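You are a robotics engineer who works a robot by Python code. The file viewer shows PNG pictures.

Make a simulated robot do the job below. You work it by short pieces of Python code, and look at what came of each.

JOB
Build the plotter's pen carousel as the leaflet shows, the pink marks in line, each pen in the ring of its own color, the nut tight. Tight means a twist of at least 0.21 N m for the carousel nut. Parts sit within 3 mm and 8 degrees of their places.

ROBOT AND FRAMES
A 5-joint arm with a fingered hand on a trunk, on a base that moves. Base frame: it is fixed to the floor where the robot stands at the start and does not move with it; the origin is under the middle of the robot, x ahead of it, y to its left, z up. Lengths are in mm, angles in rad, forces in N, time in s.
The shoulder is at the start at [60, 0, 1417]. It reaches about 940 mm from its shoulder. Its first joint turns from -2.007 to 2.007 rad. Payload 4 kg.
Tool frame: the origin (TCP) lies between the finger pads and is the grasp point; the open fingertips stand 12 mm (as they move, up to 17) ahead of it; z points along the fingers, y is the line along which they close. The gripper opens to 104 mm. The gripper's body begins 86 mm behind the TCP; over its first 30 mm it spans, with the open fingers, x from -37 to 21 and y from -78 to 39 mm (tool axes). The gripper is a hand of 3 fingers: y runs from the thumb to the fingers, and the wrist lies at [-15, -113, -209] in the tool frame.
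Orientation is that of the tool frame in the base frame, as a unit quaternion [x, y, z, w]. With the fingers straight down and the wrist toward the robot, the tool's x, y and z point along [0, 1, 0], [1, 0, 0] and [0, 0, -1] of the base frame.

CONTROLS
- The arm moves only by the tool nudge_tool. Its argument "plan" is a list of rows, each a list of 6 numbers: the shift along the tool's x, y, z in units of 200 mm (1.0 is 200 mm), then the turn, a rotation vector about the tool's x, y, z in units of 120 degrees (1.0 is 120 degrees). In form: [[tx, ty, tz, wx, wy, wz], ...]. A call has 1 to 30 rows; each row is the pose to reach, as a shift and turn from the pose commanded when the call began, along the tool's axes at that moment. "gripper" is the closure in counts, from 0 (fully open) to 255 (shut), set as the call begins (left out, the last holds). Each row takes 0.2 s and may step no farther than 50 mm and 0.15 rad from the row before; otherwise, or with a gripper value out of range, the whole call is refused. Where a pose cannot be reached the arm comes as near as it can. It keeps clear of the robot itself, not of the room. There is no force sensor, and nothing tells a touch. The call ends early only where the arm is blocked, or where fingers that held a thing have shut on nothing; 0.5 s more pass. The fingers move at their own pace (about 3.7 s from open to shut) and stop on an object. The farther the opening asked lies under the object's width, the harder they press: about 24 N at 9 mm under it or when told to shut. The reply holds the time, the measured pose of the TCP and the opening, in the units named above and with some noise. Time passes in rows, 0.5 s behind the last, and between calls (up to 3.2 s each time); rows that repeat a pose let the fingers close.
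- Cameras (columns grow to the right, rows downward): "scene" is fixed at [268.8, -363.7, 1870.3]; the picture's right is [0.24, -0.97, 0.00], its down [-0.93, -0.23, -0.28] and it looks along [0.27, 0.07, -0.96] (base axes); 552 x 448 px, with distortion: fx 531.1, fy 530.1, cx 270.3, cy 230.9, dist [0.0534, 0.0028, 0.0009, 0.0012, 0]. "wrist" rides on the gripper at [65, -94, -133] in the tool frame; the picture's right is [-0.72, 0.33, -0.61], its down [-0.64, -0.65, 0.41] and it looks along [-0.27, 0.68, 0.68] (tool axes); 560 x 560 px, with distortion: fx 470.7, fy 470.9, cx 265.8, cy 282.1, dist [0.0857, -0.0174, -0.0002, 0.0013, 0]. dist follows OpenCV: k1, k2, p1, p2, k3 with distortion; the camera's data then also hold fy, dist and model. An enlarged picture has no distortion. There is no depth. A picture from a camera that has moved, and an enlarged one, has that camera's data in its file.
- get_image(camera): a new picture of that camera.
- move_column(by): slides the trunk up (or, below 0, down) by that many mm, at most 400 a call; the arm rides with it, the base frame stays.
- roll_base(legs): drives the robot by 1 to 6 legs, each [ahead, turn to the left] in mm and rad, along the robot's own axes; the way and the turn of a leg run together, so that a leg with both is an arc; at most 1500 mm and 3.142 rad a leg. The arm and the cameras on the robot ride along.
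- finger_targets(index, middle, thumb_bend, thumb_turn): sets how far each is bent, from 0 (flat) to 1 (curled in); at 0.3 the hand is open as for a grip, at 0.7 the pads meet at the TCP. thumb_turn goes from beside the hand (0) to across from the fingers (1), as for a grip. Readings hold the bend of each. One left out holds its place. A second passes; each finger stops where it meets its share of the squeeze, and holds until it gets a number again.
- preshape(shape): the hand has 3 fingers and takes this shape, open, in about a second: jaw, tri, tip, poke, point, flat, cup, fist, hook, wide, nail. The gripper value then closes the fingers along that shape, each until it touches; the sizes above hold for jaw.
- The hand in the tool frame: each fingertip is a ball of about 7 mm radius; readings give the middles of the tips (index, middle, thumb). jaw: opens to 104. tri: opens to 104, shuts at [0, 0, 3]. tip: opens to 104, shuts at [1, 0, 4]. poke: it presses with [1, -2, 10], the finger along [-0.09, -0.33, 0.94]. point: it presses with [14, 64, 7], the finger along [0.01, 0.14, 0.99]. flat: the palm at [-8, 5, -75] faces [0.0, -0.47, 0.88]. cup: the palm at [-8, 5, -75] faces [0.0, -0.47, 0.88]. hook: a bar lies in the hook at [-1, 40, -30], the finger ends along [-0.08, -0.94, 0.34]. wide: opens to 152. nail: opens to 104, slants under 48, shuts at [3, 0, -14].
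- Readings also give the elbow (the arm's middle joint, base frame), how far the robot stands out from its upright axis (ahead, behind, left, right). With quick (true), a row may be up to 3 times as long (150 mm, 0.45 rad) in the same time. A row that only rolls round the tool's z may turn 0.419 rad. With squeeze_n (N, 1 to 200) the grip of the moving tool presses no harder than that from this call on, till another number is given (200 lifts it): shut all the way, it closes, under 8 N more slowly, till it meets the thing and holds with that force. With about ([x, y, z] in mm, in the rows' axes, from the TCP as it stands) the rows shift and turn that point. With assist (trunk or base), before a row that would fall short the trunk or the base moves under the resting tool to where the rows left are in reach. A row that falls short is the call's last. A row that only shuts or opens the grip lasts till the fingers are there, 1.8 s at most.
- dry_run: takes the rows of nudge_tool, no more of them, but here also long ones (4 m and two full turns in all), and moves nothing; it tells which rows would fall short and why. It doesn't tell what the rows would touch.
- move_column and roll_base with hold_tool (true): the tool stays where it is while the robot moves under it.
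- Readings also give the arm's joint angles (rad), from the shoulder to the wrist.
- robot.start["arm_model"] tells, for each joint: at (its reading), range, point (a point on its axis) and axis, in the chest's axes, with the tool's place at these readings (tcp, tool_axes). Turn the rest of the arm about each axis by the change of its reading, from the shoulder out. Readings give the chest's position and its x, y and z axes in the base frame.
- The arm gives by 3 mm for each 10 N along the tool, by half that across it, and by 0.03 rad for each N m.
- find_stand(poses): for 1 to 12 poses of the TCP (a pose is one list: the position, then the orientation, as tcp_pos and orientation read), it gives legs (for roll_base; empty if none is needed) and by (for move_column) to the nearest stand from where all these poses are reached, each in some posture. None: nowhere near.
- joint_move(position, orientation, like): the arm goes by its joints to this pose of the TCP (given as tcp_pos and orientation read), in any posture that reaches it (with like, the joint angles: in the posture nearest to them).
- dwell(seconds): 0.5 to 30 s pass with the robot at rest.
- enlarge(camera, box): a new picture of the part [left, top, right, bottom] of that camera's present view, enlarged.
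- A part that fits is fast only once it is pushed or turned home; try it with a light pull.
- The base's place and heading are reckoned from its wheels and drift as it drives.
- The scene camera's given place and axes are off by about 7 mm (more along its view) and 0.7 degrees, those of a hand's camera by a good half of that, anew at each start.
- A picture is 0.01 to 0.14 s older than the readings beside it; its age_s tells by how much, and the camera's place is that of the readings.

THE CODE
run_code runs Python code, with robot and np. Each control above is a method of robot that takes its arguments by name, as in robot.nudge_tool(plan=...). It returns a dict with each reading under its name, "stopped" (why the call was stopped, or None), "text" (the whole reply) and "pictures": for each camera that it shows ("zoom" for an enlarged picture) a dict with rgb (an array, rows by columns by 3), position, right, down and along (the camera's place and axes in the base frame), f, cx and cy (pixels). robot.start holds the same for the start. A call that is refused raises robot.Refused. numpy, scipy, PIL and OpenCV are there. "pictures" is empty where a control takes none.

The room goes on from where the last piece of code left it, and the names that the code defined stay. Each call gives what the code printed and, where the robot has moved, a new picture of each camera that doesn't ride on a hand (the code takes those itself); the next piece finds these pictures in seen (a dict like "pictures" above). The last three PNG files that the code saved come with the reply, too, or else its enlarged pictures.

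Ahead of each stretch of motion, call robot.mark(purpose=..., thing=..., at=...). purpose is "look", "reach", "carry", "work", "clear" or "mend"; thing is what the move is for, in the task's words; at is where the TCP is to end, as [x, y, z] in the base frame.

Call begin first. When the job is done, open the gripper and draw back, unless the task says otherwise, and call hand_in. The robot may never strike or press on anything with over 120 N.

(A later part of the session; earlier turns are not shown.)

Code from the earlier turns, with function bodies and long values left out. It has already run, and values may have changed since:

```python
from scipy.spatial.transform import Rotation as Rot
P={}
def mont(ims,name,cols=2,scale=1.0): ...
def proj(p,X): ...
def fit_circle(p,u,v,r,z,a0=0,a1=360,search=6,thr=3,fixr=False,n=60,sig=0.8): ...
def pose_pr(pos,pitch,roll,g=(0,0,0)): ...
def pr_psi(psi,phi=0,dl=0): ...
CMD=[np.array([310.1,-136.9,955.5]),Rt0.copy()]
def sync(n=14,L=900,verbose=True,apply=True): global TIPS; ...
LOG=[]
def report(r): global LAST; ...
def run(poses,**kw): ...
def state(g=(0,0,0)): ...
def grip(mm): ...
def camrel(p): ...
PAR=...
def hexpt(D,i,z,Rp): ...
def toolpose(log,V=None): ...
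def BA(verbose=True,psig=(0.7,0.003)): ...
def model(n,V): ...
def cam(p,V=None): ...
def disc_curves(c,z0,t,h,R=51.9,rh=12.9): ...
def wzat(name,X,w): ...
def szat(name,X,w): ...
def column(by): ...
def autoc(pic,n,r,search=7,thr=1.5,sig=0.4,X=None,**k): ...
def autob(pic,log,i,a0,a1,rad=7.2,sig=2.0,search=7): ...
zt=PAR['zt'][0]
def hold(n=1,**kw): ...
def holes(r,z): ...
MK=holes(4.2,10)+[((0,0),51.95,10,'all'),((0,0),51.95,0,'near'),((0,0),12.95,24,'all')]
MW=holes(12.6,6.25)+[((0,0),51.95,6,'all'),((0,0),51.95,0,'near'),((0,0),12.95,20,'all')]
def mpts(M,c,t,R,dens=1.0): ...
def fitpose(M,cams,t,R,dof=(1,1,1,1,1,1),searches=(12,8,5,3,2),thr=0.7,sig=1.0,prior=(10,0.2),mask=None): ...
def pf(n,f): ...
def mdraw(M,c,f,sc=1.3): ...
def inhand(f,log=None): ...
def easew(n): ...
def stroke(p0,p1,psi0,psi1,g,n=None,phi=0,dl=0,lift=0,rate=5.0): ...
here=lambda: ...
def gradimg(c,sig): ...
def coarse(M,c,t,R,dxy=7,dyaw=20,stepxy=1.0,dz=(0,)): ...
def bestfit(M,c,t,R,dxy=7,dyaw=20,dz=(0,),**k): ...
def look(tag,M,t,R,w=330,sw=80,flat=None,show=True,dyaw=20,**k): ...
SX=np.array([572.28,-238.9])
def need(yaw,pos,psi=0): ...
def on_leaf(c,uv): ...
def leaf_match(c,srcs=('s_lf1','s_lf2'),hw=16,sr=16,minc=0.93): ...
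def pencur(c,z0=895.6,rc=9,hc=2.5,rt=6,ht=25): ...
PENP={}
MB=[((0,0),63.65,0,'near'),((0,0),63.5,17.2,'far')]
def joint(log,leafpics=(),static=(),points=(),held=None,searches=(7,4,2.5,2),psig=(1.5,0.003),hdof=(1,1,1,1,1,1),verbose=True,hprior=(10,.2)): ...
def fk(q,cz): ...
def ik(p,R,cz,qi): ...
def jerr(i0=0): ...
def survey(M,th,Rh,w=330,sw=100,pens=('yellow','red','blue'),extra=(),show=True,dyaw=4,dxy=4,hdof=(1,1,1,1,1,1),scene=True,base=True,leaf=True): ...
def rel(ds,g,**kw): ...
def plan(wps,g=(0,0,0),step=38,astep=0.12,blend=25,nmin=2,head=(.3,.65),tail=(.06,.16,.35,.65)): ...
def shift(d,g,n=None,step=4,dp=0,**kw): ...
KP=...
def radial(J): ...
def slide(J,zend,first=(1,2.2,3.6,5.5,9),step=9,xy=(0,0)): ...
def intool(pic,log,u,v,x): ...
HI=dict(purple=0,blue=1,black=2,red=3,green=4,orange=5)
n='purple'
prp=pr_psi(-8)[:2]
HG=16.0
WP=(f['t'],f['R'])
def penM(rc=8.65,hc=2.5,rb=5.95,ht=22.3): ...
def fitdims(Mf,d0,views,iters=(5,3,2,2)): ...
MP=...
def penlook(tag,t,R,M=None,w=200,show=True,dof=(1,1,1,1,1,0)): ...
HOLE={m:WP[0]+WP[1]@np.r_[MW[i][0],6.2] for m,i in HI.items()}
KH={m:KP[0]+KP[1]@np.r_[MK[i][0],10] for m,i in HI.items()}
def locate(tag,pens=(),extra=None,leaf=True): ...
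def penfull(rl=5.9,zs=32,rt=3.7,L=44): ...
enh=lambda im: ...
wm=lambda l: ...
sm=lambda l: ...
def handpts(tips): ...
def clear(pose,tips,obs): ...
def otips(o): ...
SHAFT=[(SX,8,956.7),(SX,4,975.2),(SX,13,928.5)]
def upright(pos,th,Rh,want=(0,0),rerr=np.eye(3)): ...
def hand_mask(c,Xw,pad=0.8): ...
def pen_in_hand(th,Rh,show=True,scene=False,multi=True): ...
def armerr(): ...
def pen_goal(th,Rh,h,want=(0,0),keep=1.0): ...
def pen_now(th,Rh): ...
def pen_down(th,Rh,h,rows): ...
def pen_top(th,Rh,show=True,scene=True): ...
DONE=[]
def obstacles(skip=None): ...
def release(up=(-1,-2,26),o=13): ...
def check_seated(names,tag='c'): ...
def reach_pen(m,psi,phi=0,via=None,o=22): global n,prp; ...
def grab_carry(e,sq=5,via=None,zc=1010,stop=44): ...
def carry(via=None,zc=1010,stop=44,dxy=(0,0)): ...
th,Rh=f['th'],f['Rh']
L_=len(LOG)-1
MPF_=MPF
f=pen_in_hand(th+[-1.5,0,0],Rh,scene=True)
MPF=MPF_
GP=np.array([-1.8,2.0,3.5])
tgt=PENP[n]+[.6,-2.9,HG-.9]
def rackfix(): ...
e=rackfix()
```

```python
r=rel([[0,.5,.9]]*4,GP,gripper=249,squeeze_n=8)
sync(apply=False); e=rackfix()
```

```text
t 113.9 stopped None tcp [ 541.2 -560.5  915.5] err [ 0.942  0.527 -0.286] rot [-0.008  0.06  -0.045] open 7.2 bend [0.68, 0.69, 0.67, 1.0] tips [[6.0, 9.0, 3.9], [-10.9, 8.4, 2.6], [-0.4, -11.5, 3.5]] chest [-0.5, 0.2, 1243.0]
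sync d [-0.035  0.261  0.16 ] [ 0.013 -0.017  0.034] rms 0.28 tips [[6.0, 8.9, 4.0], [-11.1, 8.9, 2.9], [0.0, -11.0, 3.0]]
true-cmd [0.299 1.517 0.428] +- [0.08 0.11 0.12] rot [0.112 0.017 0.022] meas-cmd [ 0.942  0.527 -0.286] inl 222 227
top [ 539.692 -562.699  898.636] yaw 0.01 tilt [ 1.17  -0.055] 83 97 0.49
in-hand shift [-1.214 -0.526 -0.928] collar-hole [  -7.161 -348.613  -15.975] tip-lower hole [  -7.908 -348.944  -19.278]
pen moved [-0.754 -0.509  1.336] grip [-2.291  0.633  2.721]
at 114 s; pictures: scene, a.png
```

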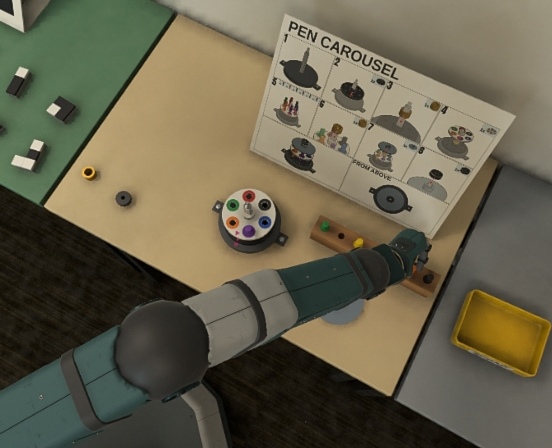

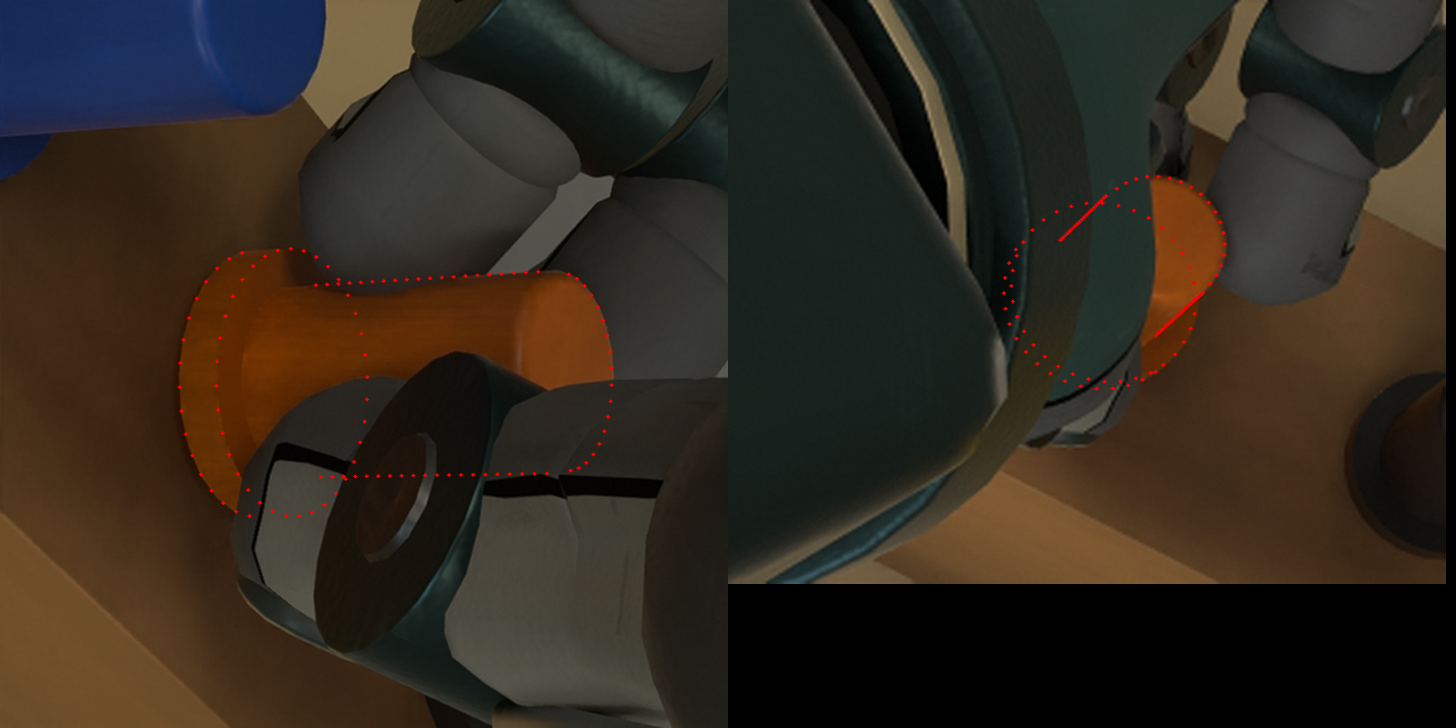

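```python
robot.mark(purpose='carry',thing='orange pen into the orange ring',at=[float(HOLE[n][0]),float(HOLE[n][1])+2,935])
GP=np.array([-2.5,0.7,3.5])
r=rel([[0,0,3],[0,0,10],[0,0,20],[0,0,30],[0,0,35]],GP)
Rh=CMD[1].T; MPF=MPF_[:5]; f=pen_in_hand(GP-Rh@[0,0,HG],Rh); MPF=MPF_
```

```text
t 115.3 stopped None tcp [ 539.1 -560.5  950.1] err [-1.158  0.527 -0.686] rot [-0.008  0.06  -0.045] open 7.8 bend [0.69, 0.69, 0.67, 1.0] tips [[6.0, 9.0, 3.9], [-10.9, 8.4, 2.6], [0.8, -10.9, 2.5]] chest [-0.5, 0.1, 1243.0]
pen (wrist) [ 538.314 -563.493  933.369] yaw -0.07 tilt [ 3.505 -0.687] 89 97 0.37
grip [-2.185  0.677  2.162] r [10.997 11.124 11.759] z [11.714 19.471 13.817]
collar-hole [  -8.539 -349.407   18.759] tip-lower hole [ -10.896 -349.303   15.524]
at 115 s; pictures: scene, a.png
```

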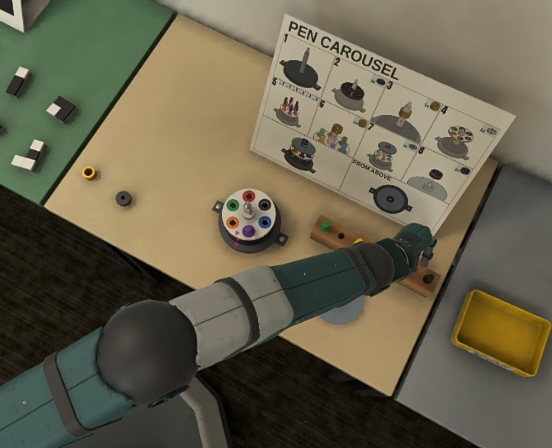

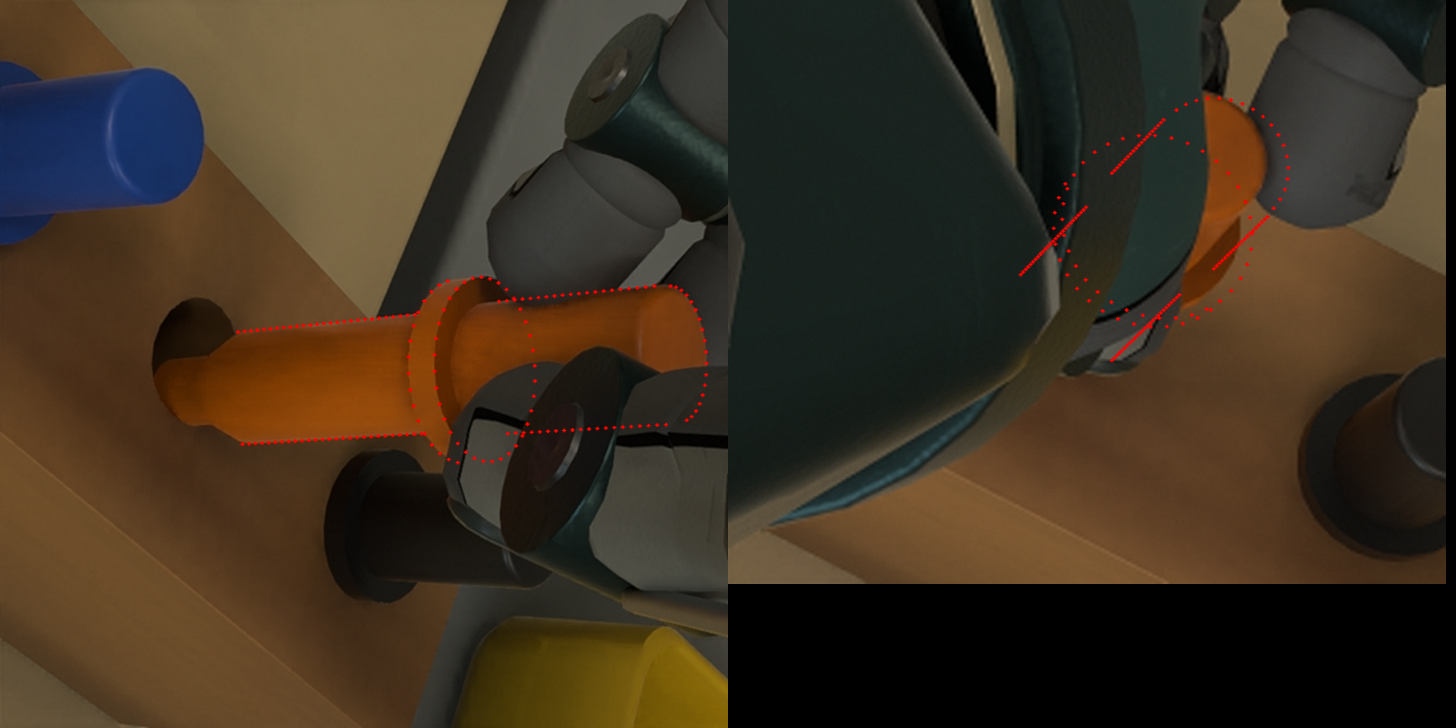

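```python
th,Rh=f['th'],f['Rh']
f=carry(stop=46)
```

```text
hand [32, 43, 61, 75, 79, 78, 79, 82, 83, 83, 89, 78, 55, 35, 27, 33, 22, 15, 13, 12]
pen [21, 21, 23, 30, 34, 34, 34, 34, 35, 34, 41, 61, 40, 16, 13, 17, 16, 16, 16, 16]
t 119.6 stopped None tcp [ 546.  -210.3  977.7] err [ 0.193  0.876 -1.105] rot [ 0.193 -0.119 -0.111] open 6.5 bend [0.68, 0.69, 0.67, 1.0] tips [[6.0, 9.0, 3.9], [-10.9, 8.4, 2.6], [0.8, -10.9, 2.5]] chest [-0.5, 0.4, 1243.0]
true-cmd [ 0.416  1.226 -0.083] +- [0.1  0.1  0.13] rot [-0.007 -0.038  0.435] meas-cmd [ 0.193  0.876 -1.105] inl 551 557
pen (wrist) [ 546.492 -213.713  961.487] yaw 0.27 tilt [1.287 5.121] 124 147 0.47
grip [-1.662  0.386  2.149] r [11.013 11.917 11.462] z [12.169 18.785 14.518]
collar-hole [-0.361  0.373 46.877] tip-lower hole [-1.189 -3.526 43.734]
at 120 s; pictures: scene, a.png
```

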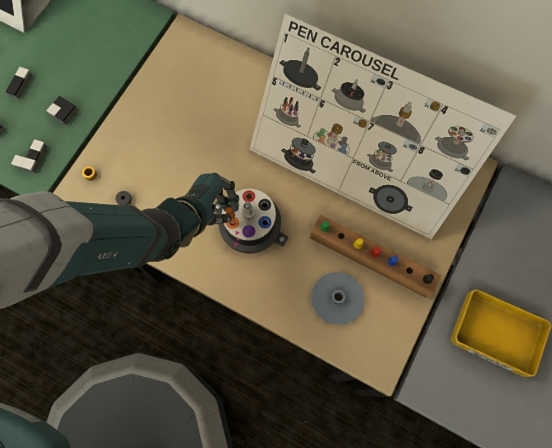

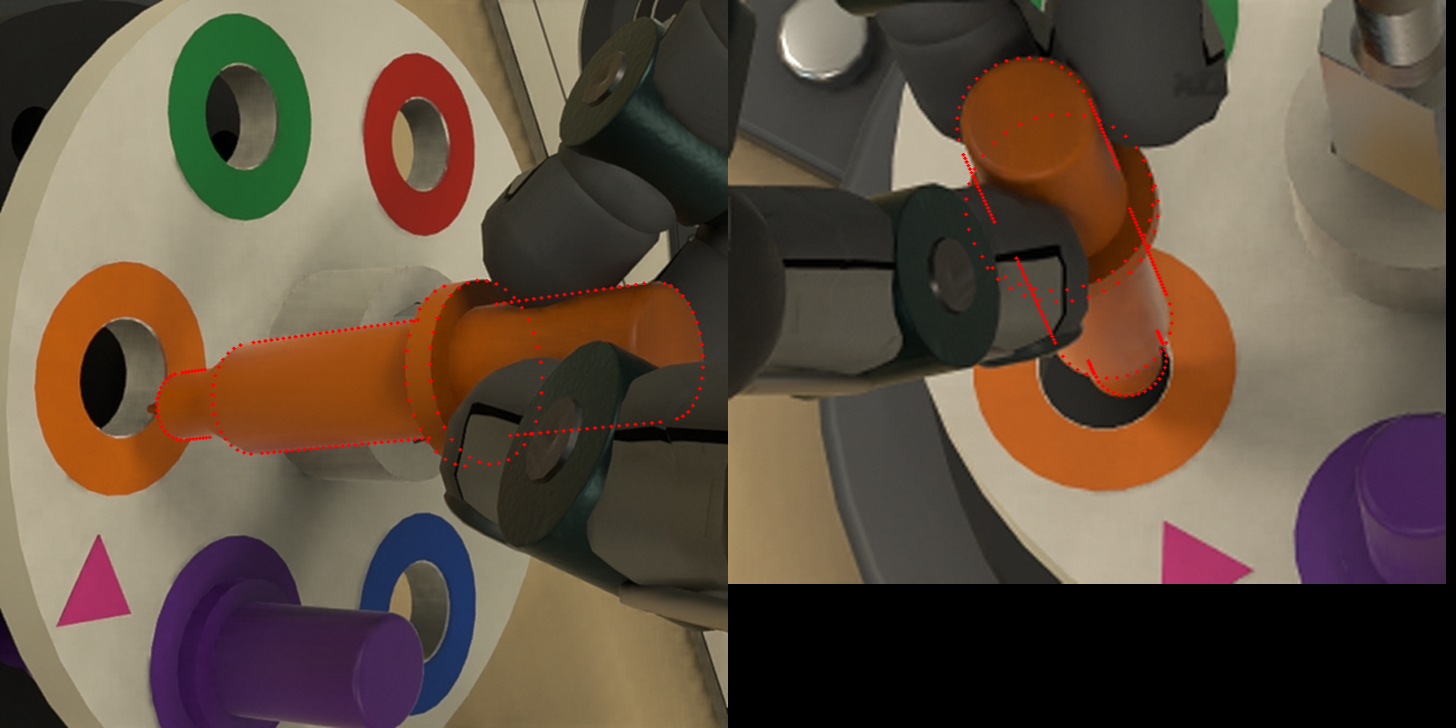

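```python
f=pen_in_hand(f['th'],f['Rh'],scene=True,multi=False,show=False); th,Rh=f['th'],f['Rh']
def cl_table(th,Rh,wants,o=13):
    for want in wants:
        y=upright(HOLE[n],th,Rh,want); print(want,np.degrees(y))
        for h in (0,4,10,15,20,30): 
            p_=pose_pr(HOLE[n]+[0,0,h]+np.r_[np.radians(want)*18,0],*y,th); ob=SHAFT+[(HOLE[m][:2],6.2,938.4) for m in DONE]
            print('  ',h,clear(p_,np.array(LAST['fingertips']),ob).round(1),clear(p_,otips(o),ob).round(1))
cl_table(th,Rh,[(0,0),(0,1)])
```

```text
pen (wrist) [ 546.422 -213.64   961.561] yaw 0.27 tilt [1.221 5.124] 131 147 0.52
pen (both) [ 546.582 -213.792  961.31 ] yaw 0.29 tilt [1.724 4.519] 217 273 0.49
grip [-1.841  0.571  2.409] r [11.013 11.563 11.688] z [12.33  19.115 14.598]
collar-hole [-0.271  0.294 46.7  ] tip-lower hole [-1.401 -3.191 43.53 ]
(0, 0) [136.881 -28.895]
   0 [ 2.4  6.4  3.4 17.5] [ 2.   6.   0.8 20.1]
   4 [ 2.4  6.4  6.5 17.5] [ 2.   6.   3.5 20.1]
   10 [ 2.4  6.4 11.5 18. ] [ 2.   6.   8.5 20.4]
   15 [ 2.4  6.4 15.7 19.5] [ 2.   6.  13.1 21.6]
   20 [ 3.   6.4 20.2 21.8] [ 2.2  6.  17.8 23.6]
   30 [ 8.2  6.4 29.4 28.1] [ 5.9  6.  27.6 28.9]
(0, 1) [136.499 -30.242]
   0 [ 3.6  7.6  4.  18.2] [ 3.2  7.2  1.4 20.9]
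   4 [ 3.6  7.6  7.  18.2] [ 3.2  7.2  4.  20.9]
   10 [ 3.6  7.6 11.8 18.8] [ 3.2  7.2  8.9 21.2]
   15 [ 3.6  7.6 16.1 20.3] [ 3.2  7.2 13.4 22.4]
   20 [ 4.1  7.6 20.5 22.6] [ 3.3  7.2 18.2 24.3]
   30 [ 8.9  7.6 29.7 28.8] [ 6.6  7.2 27.8 29.1]
at 120 s; pictures: 477_zoom.png, 478_zoom.png
```

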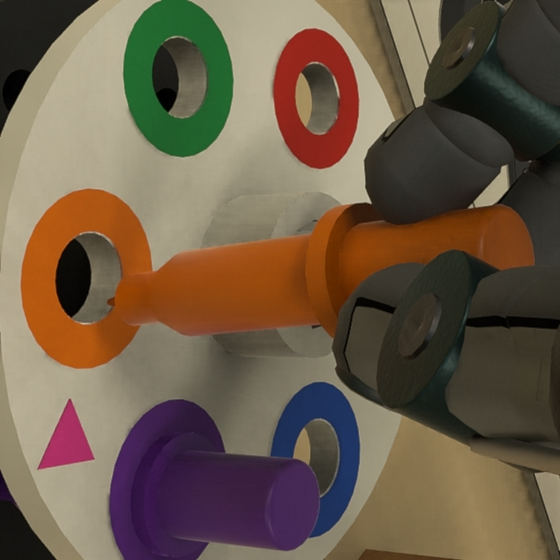

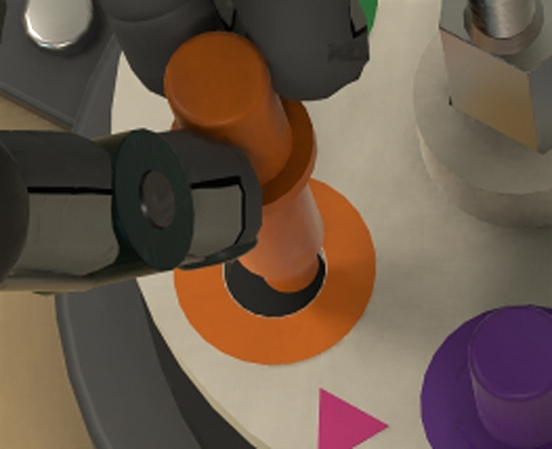

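```python
r=run(plan([pen_goal(th,Rh,40,(0,0),keep=.9)],th,step=6,astep=.06,tail=(.15,.4,.7)))
locate('q',pens=('red','blue')); f=pen_in_hand(th,Rh,scene=True,multi=False,show=False); th,Rh=f['th'],f['Rh']
assert np.abs(f['tilt']).max()<1 and f['n']>150
r=pen_down(th,Rh,5.5,[.08,.2,.32,.48,.68,.86,.96,1])
locate('q',pens=()); pen_now(th,Rh); f=pen_top(th,Rh)
wzat('tmp',KH[n]+[0,0,10],140); mont([enh(P['tmp']['rgb'])],'b.png',cols=1)
```

```text
t 121.3 stopped None tcp [ 545.7 -213.1  972.3] err [-0.11  -0.632 -0.027] rot [-0.074 -0.035  0.023] open 6.5 bend [0.68, 0.69, 0.67, 1.0] tips [[6.0, 9.0, 3.9], [-10.9, 8.4, 2.6], [0.8, -10.9, 2.5]] chest [-0.5, 0.3, 1243.0]
true-cmd [0.175 0.44  0.58 ] +- [0.08 0.1  0.14] rot [-0.245  0.09   0.155] meas-cmd [-0.11  -0.632 -0.027] inl 544 555
pen (wrist) [ 546.476 -214.54   955.456] yaw -5.74 tilt [-0.22   0.788] 135 147 0.44
pen (both) [ 546.609 -214.717  955.242] yaw -5.74 tilt [-0.228  0.809] 196 267 0.53
grip [-1.755  0.512  2.413] r [11.012 11.697 11.625] z [12.378 19.014 14.728]
collar-hole [-0.245 -0.631 40.631] tip-lower hole [-0.028 -1.558 37.324]
predicted collar-hole [-0.245 -0.631 40.631] tip-lower hole [-0.028 -1.558 37.324]
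t 123.1 stopped None tcp [ 546.7 -209.3  937.9] err [0.869 1.611 0.704] rot [ 0.083 -0.009  0.03 ] open 5.8 bend [0.69, 0.7, 0.67, 1.0] tips [[6.0, 9.0, 3.9], [-10.7, 8.3, 3.0], [1.4, -10.4, 3.6]] chest [-0.6, 0.3, 1243.0]
true-cmd [0.204 1.125 0.419] +- [0.1  0.12 0.12] rot [-0.13  -0.015  0.437] meas-cmd [0.869 1.611 0.704] inl 477 484
predicted collar-hole [-0.142  1.651  5.334] tip-lower hole [0.15  0.805 2.026]
top [ 546.809 -212.545  919.882] yaw -5.29 tilt [-1.788  1.549] 73 86 0.54
in-hand shift [-0.082  0.095  0.099] collar-hole [-0.044  1.541  5.272] tip-lower hole [1.248 0.104 1.994]
at 123 s; pictures: scene, a.png, b.png
```

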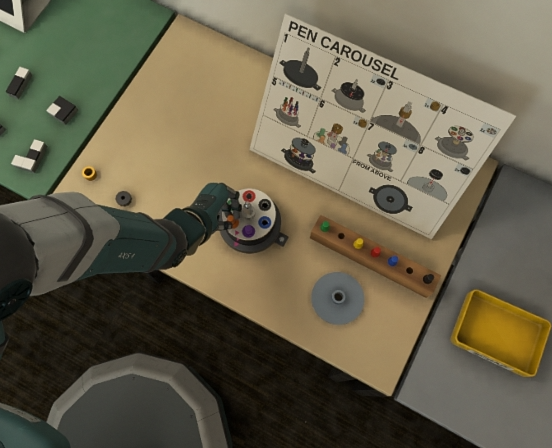

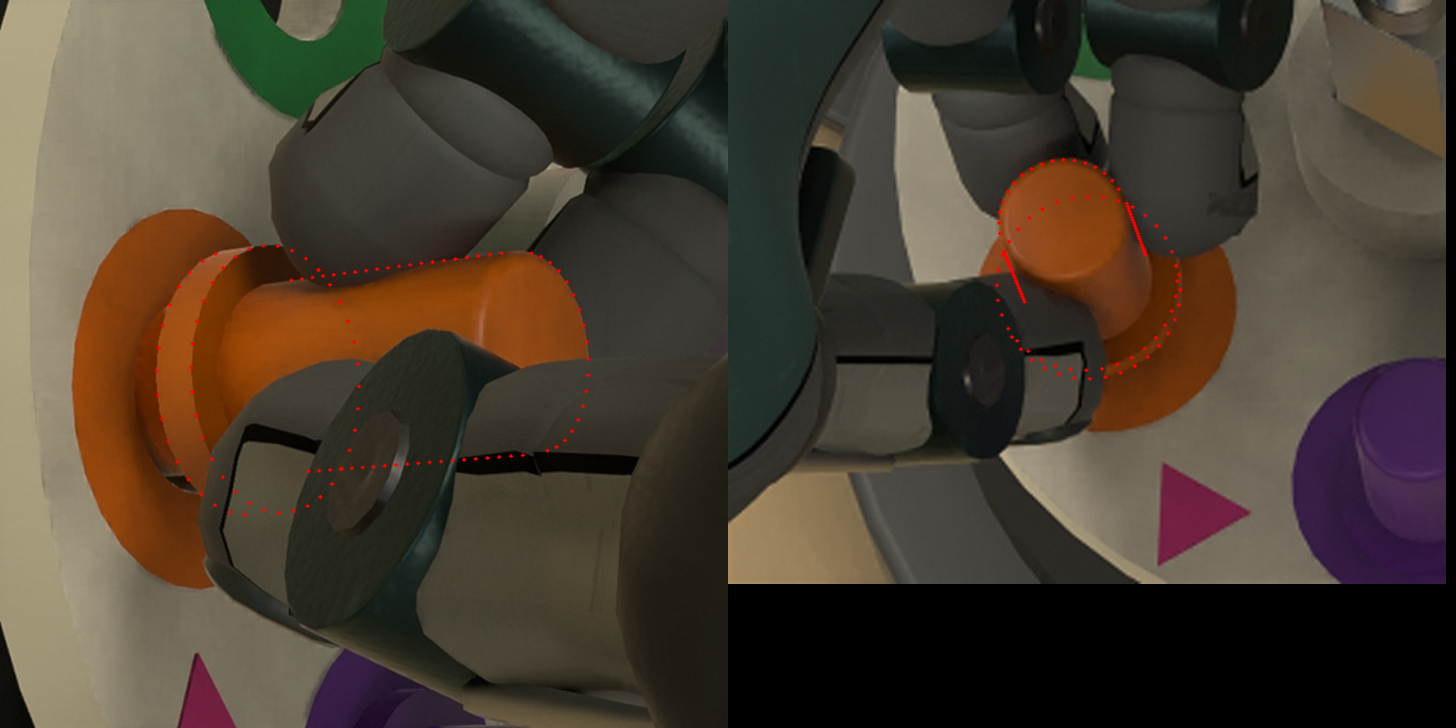

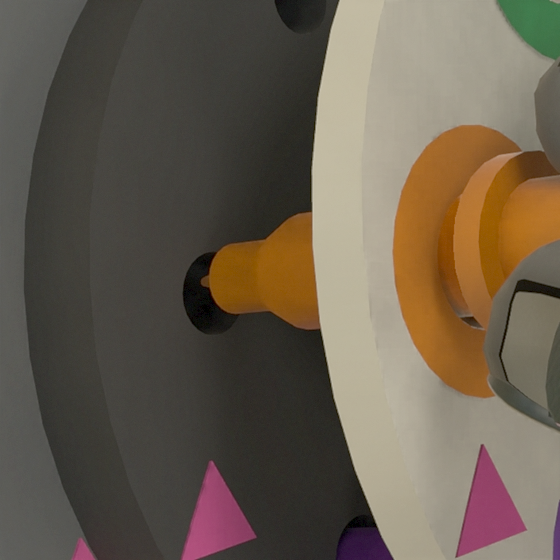

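```python
def refit_white(show=False):
    global WP,HOLE
    szat('s_k',[*SX,910],80); f=fitpose(MW[:8],[cam('s_k')],WP[0],WP[1],dof=(1,1,0,0,0,1),searches=(7,5,3,2),mask=hand_mask); pf('white',f)
    WP=(f['t'],f['R']); HOLE={m:WP[0]+WP[1]@np.r_[MW[i][0],6.2] for m,i in HI.items()}
refit_white()
locate('q',pens=(),extra=[(MW,*WP),(MK[:8],*KP),(MB,np.r_[SX,zt],np.eye(3))]); t,tip=pen_now(th,Rh)
pp,R=toolpose(len(LOG)-1)
M_=MPF[:4]+MPF[5:]; f=fitpose(M_,[cam('tmp'),cam('wq'),cam('sq')],t,R@Rh,dof=(1,1,1,1,1,0),searches=(7,4,2.5,2),mask=hand_mask); pf('pen',f)
print(f['t']-HOLE[n],f['t']-39.5*f['R'][:,2]-KH[n])
c=cam('tmp'); h_=fit_circle(c,*proj(c,KH[n])[0],4.2,KH[n][2],a0=30,a1=210,search=4,thr=.5,fixr=True); print(h_['c']-KH[n][:2],h_['n'])
mont([enh(mdraw(M_,c,f))],'a.png',cols=1)
```

```text
white [ 572.183 -239.257  908.4  ] yaw 164.05 tilt [0.079 0.054] 348 361 0.25
true-cmd [0.286 1.377 0.373] +- [0.06 0.07 0.08] rot [ 0.029 -0.018  0.032] meas-cmd [0.869 1.611 0.704] inl 821 825
predicted collar-hole [-0.455  1.31   5.282] tip-lower hole [0.213 1.21  1.973]
pen [ 546.93  -212.391  919.66 ] yaw -5.7 tilt [-1.519  1.298] 143 190 0.47
[-0.3    1.058  5.049] [1.184 0.431 1.762]
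[-0.072 -0.054] 60
at 123 s; pictures: a.png
```

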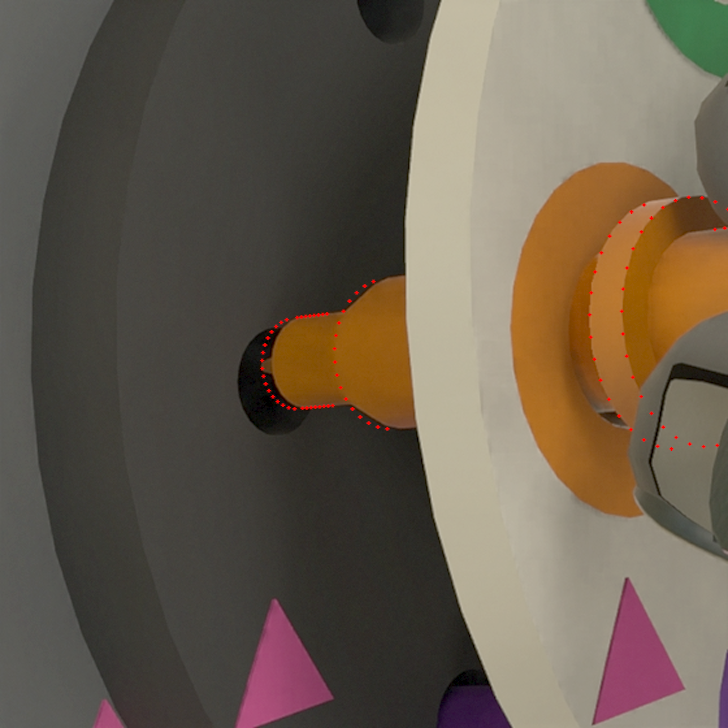

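```python
fs=[]
for a in (-2,-1,0,1,2):
    for b in (-1.5,0,1.5):
        R2=Rot.from_rotvec(np.radians([a,b,0])).as_matrix()@f['R']; g_=f['t']+f['R'][:,2]*12
        fs.append(fitpose(M_,[cam('tmp'),cam('wq'),cam('sq')],g_-R2[:,2]*12,R2,dof=(1,1,1,1,1,0),searches=(5,3,2),mask=hand_mask))
f=max(fs,key=lambda q:q['n']); pf('pen',f); print(f['t']-HOLE[n],f['t']-39.5*f['R'][:,2]-KH[n])
th,Rh=inhand(f)
def seat(th,Rh,xy=None,zs=(-.3,-1.2,-2.4,-3.7),zend=0.1):
    pp,R,re=armerr(); t=pp+R@th; st=state(th); y=upright(HOLE[n],th,Rh,(0,0),re); d=np.degrees(y-st[3:])
    e=(KH[n][:2] if xy is None else xy)-t[:2]; D=t[2]-HOLE[n][2]-zend; print('seat corr',e,d,D)
    return rel([[*e,z,*d] for z in zs if -z<D-.7]+[[*e,-D,*d]],th)
r=seat(th,Rh)
refit_white(); locate('q',pens=(),extra=[(MW,*WP),(MK[:8],*KP),(MB,np.r_[SX,zt],np.eye(3))]); pen_now(th,Rh); f=pen_top(th,Rh)
wzat('tmp',KH[n]+[0,0,10],140); mont([enh(P['tmp']['rgb'])],'b.png',cols=1)
```

```text
pen [ 547.052 -212.624  919.582] yaw -5.68 tilt [-1.755  2.09 ] 160 189 0.52
[-0.178  0.825  4.972] [ 1.468 -0.348  1.705]
seat corr [-0.258 -1.093] [2.417 1.899] 4.871612824746331
t 124.2 stopped None tcp [ 545.9 -212.7  931.4] err [-0.298 -0.047 -1.045] rot [-0.022  0.096 -0.013] open 5.9 bend [0.68, 0.7, 0.67, 1.0] tips [[6.0, 9.0, 3.9], [-10.7, 8.3, 3.0], [1.4, -10.4, 3.6]] chest [-0.5, 0.4, 1243.0]
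white [ 572.15  -239.303  908.4  ] yaw 164.45 tilt [0.079 0.055] 336 350 0.26
true-cmd [0.387 0.678 0.67 ] +- [0.05 0.07 0.08] rot [0.038 0.128 0.042] meas-cmd [-0.298 -0.047 -1.045] inl 811 814
predicted collar-hole [-0.168 -0.743  0.396] tip-lower hole [-0.046 -0.691 -2.916]
top [ 547.171 -214.659  915.07 ] yaw -7.41 tilt [0.161 0.217] 84 88 0.58
in-hand shift [-0.242  0.331  0.009] collar-hole [ 0.154 -0.988  0.46 ] tip-lower hole [ 0.266 -1.092 -2.851]
at 124 s; pictures: scene, a.png, b.png
```

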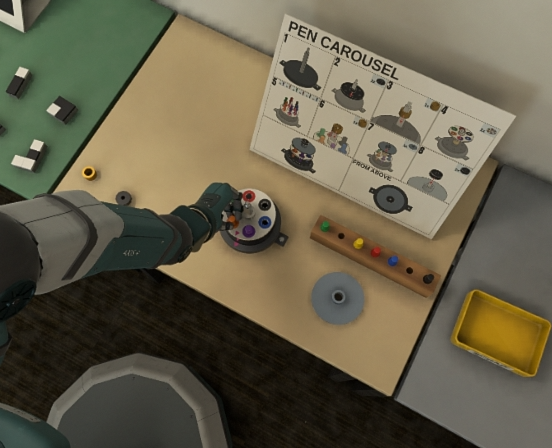

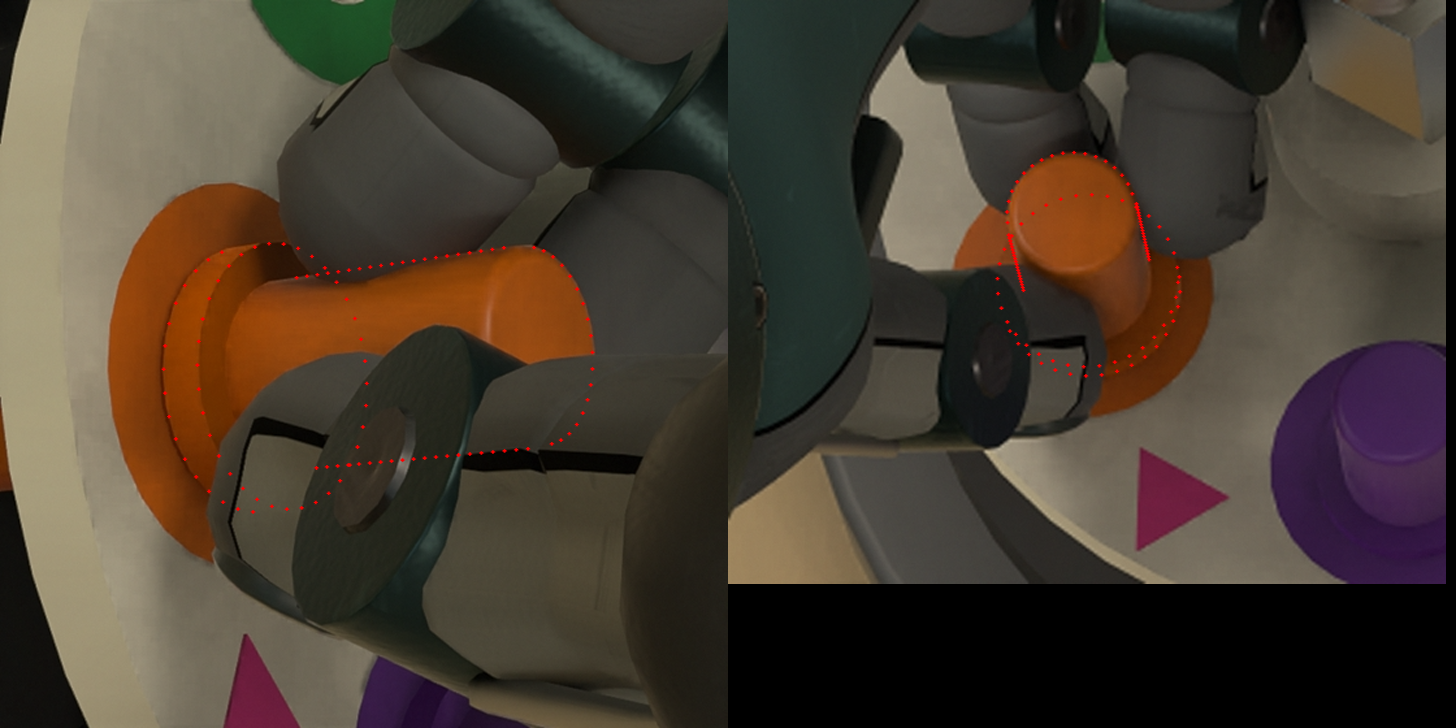

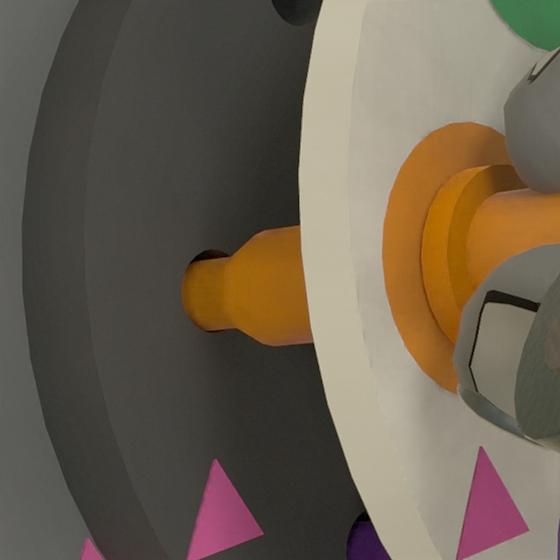

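```python
r=release(up=(0,2.5,30))
GP=np.array([-2.3,1.2,3.5]); st=state(GP)
e=reach_pen('green',0,via=[[st[0]-4,st[1]+2,1006,*st[3:]],[560,-300,1006,*pr_psi(10)[:2]]])
```

```text
[np.float64(-0.5), np.float64(0.1), np.float64(0.6), np.float64(2.9), np.float64(6.3)]
t 126.3 stopped None tcp [ 546.4 -211.7  962.6] err [ 0.217 -1.545  0.155] rot [ 0.056  0.014 -0.248] open 12.6 bend [0.64, 0.65, 0.65, 1.0] tips [[6.1, 13.2, 3.6], [-11.1, 13.7, 3.9], [-0.5, -14.9, 2.9]] chest [-0.6, 0.3, 1243.0]
[np.float64(6.7), np.float64(15.4), np.float64(24.2), np.float64(22.1), np.float64(34.8), np.float64(54.4), np.float64(67.4), np.float64(58.4), np.float64(43.2), np.float64(22.9), np.float64(8.1), np.float64(5.0), np.float64(5.0), np.float64(5.0)]
t 129.6 stopped None tcp [ 585.6 -387.6  915.4] err [ 0.696 -0.817 -1.4  ] rot [ 0.258  0.255 -0.19 ] open 22.1 bend [0.61, 0.61, 0.61, 1.0] tips [[5.9, 16.8, 4.7], [-10.5, 18.0, 4.2], [0.6, -18.8, 3.5]] chest [-0.5, 0.2, 1243.0]
true-cmd [ 0.499  0.225 -0.258] +- [0.1  0.27 0.32] rot [ 0.146  0.122 -0.067] meas-cmd [ 0.696 -0.817 -1.4  ] inl 85 87
correction [0.211 0.865 0.264] in tool [ 0.814 -0.364 -0.262]
at 130 s; pictures: scene, a.png
```

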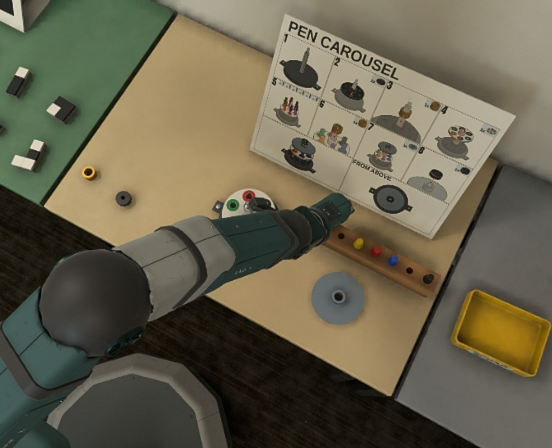

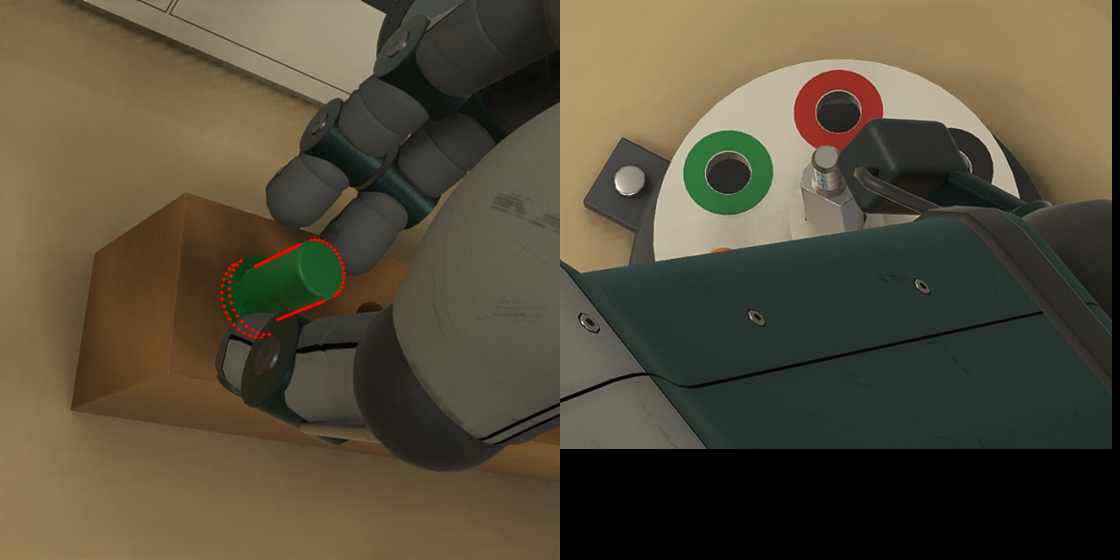

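```python
def grab(e,g=249):
    r=rel([e]*4,GP,gripper=g,squeeze_n=8); tp=np.array(r['fingertips'])
    assert tp[2,1]<-9.8 and abs(tp[0,1]-tp[1,1])<3 and tp[0,1]-tp[2,1]<23
grab(e,250)
sync(apply=False); pp,R=toolpose(len(LOG)-1); f=pen_top(GP-R.T@[0,0,HG],R.T,scene=False); tp=(TIPS-f['th'])@f['Rh']; print(f['th']+f['Rh']@[0,0,HG],np.hypot(tp[:,0],tp[:,1]))
```

```text
t 130.9 stopped None tcp [ 585.2 -386.5  916.2] err [ 0.088 -0.583 -0.864] rot [ 0.258  0.255 -0.261] open 6.3 bend [0.69, 0.68, 0.66, 1.0] tips [[5.7, 8.6, 4.3], [-11.6, 9.0, 4.5], [-0.4, -10.6, 2.0]] chest [-0.5, 0.2, 1243.0]
sync d [0.095 0.235 0.084] [ 0.013 -0.021  0.029] rms 0.28 tips [[6.0, 8.0, 4.2], [-11.0, 9.0, 4.1], [0.0, -11.1, 1.9]]
top [ 584.424 -388.859  897.729] yaw -0.01 tilt [-2.527 -1.123] 39 41 0.42
in-hand shift [-0.244 -0.147 -0.601] collar-hole [   2.643 -184.147  -16.825] tip-lower hole [   4.745 -183.843  -20.006]
[-3.224  0.688  2.918] [11.689 11.351 12.179]
at 131 s; pictures: scene, a.png
```

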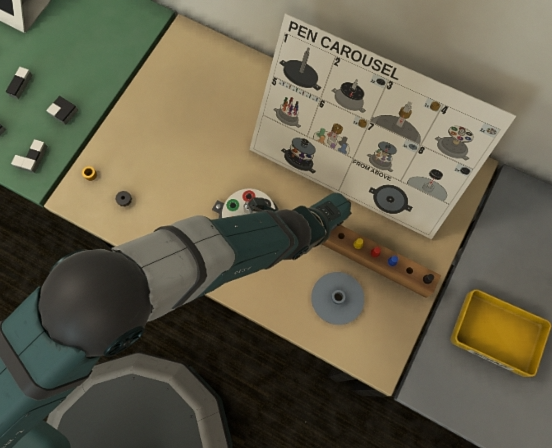

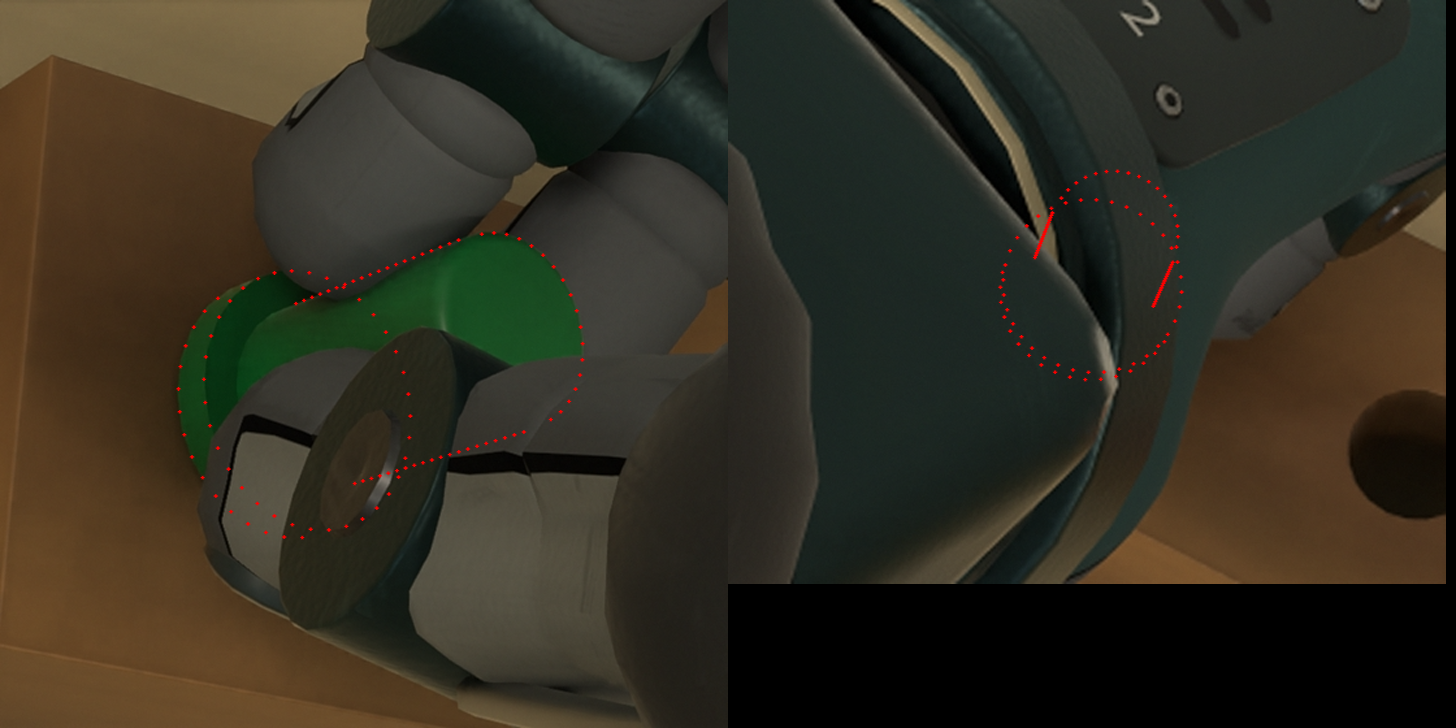

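```python
GP=np.array([-2.8,0.8,3.5])
f=carry(via=[[622,-228,998,*prp]],zc=998,stop=47); refit_white()
```

```text
hand [43, 46, 55, 75, 101, 83, 61, 42, 32, 31, 28, 20, 16, 15, 15]
pen [59, 59, 59, 64, 84, 83, 60, 41, 28, 23, 16, 15, 16, 16, 16]
t 134.3 stopped None tcp [ 584.2 -203.5  980.5] err [ 2.074 -0.98  -0.6  ] rot [-0.096 -0.063 -0.01 ] open 4.9 bend [0.7, 0.69, 0.67, 1.0] tips [[6.1, 7.1, 4.5], [-11.6, 9.0, 4.5], [0.2, -10.7, 3.1]] chest [-0.5, 0.3, 1243.0]
true-cmd [ 1.547  0.279 -0.613] +- [0.05 0.05 0.12] rot [ 0.006 -0.088  0.035] meas-cmd [ 2.074 -0.98  -0.6  ] inl 727 729
pen (wrist) [ 584.327 -205.584  960.153] yaw 0.0 tilt [-1.733 -1.784] 103 122 0.52
grip [-3.481  1.635  4.349] r [11.015 10.963 12.869] z [15.389 16.064 17.28 ]
collar-hole [ 2.546 -0.873 45.6  ] tip-lower hole [ 4.101 -0.113 42.41 ]
white [ 572.159 -239.321  908.4  ] yaw 164.59 tilt [0.079 0.055] 417 453 0.27
at 134 s; pictures: scene, a.png
```

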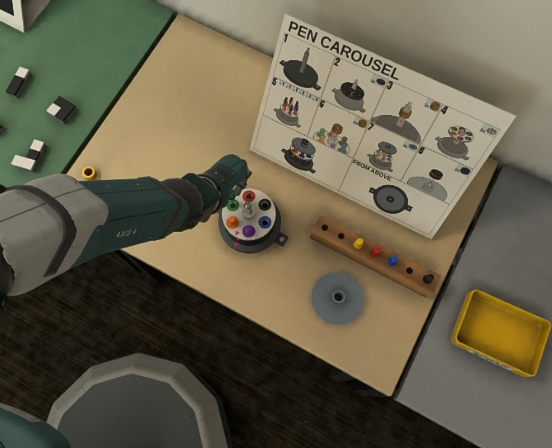

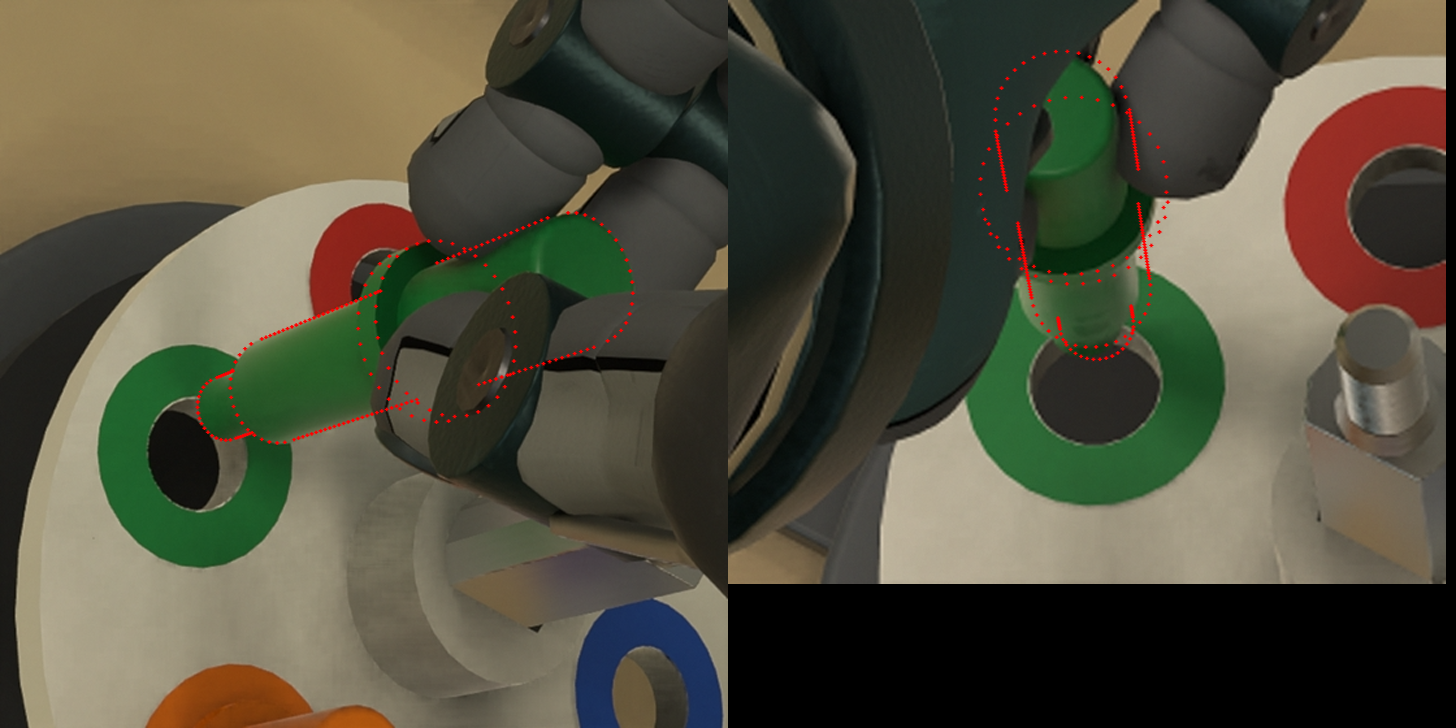

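```python
def pen_both(f,show=True,M=None):
    M=M or MPF; cw,cs=cam('wq'),cam('sq'); d=f['t']-cw['position']; d/=np.linalg.norm(d)
    fs=[fitpose(M,[cw,cs],f['t']+d*k,f['R'],dof=(1,1,1,1,1,0),searches=(5,3,2,2),prior=(2,.1),mask=hand_mask) for k in (-2.5,-1.7,-.8,0,.8,1.7,2.5)]
    f=max(fs,key=lambda q:q['n']); pf('pen (both)',f); f['th'],f['Rh']=inhand(f); tp=(np.array(LAST['fingertips'])-f['th'])@f['Rh']
    print('grip',f['th']+f['Rh']@[0,0,HG],'r',np.hypot(tp[:,0],tp[:,1]),'z',tp[:,2],'collar-hole',f['t']-HOLE[n],'tip-lower hole',f['t']-f['R'][:,2]*39.5-KH[n])
    if show: mont([mdraw(M,cw,f),mdraw(M,cs,f)],'a.png')
    return f
best=[]
for L in (38.5,39,39.5):
    for zs in (28,28.7):
        M=penfull(5.73,zs,3.58,L); q=pen_both(f,False,M); best.append((q['n'],L,zs))
print(best); _,L,zs=max(best); MPF=MPF_=penfull(5.73,zs,3.58,L); f=pen_both(f)
```

```text
pen (both) [ 583.632 -204.697  961.29 ] yaw 0.0 tilt [-1.837 -1.815] 189 229 0.53
grip [-2.95   0.629  3.212] r [11.06  12.059 11.758] z [14.24  14.933 16.164] collar-hole [ 1.925  0.009 46.736] tip-lower hole [ 3.478  0.795 43.55 ]
pen (both) [ 583.627 -204.694  961.343] yaw 0.0 tilt [-1.895 -1.837] 187 232 0.55
grip [-2.961  0.611  3.16 ] r [11.076 12.065 11.744] z [14.175 14.88  16.118] collar-hole [ 1.92   0.012 46.789] tip-lower hole [ 3.513  0.814 43.605]
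pen (both) [ 583.62  -204.702  961.374] yaw 0.0 tilt [-1.936 -1.795] 187 229 0.51
grip [-2.965  0.592  3.129] r [11.088 12.074 11.727] z [14.141 14.837 16.098] collar-hole [ 1.912  0.004 46.821] tip-lower hole [ 3.534  0.777 43.636]
pen (both) [ 583.609 -204.7    961.433] yaw 0.0 tilt [-1.966 -1.776] 189 232 0.52
grip [-2.966  0.572  3.07 ] r [11.098 12.088 11.708] z [14.079 14.772 16.046] collar-hole [ 1.901  0.006 46.879] tip-lower hole [ 3.544  0.765 43.695]
pen (both) [ 583.621 -204.701  961.399] yaw 0.0 tilt [-1.99  -1.803] 183 229 0.55
grip [-2.971  0.58   3.104] r [11.098 12.078 11.717] z [14.106 14.81  16.081] collar-hole [ 1.913  0.005 46.845] tip-lower hole [ 3.572  0.783 43.662]
pen (both) [ 583.629 -204.689  961.452] yaw 0.0 tilt [-2.071 -1.834] 184 232 0.52
grip [-2.974  0.565  3.053] r [11.104 12.088 11.704] z [14.038 14.758 16.038] collar-hole [ 1.921  0.017 46.898] tip-lower hole [ 3.636  0.816 43.717]
[(189, 38.5, 28), (187, 38.5, 28.7), (187, 39, 28), (189, 39, 28.7), (183, 39.5, 28), (184, 39.5, 28.7)]
pen (both) [ 583.609 -204.7    961.433] yaw 0.0 tilt [-1.966 -1.776] 189 232 0.52
grip [-2.966  0.572  3.07 ] r [11.098 12.088 11.708] z [14.079 14.772 16.046] collar-hole [ 1.901  0.006 46.879] tip-lower hole [ 3.544  0.765 43.695]
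at 134 s; pictures: a.png
```

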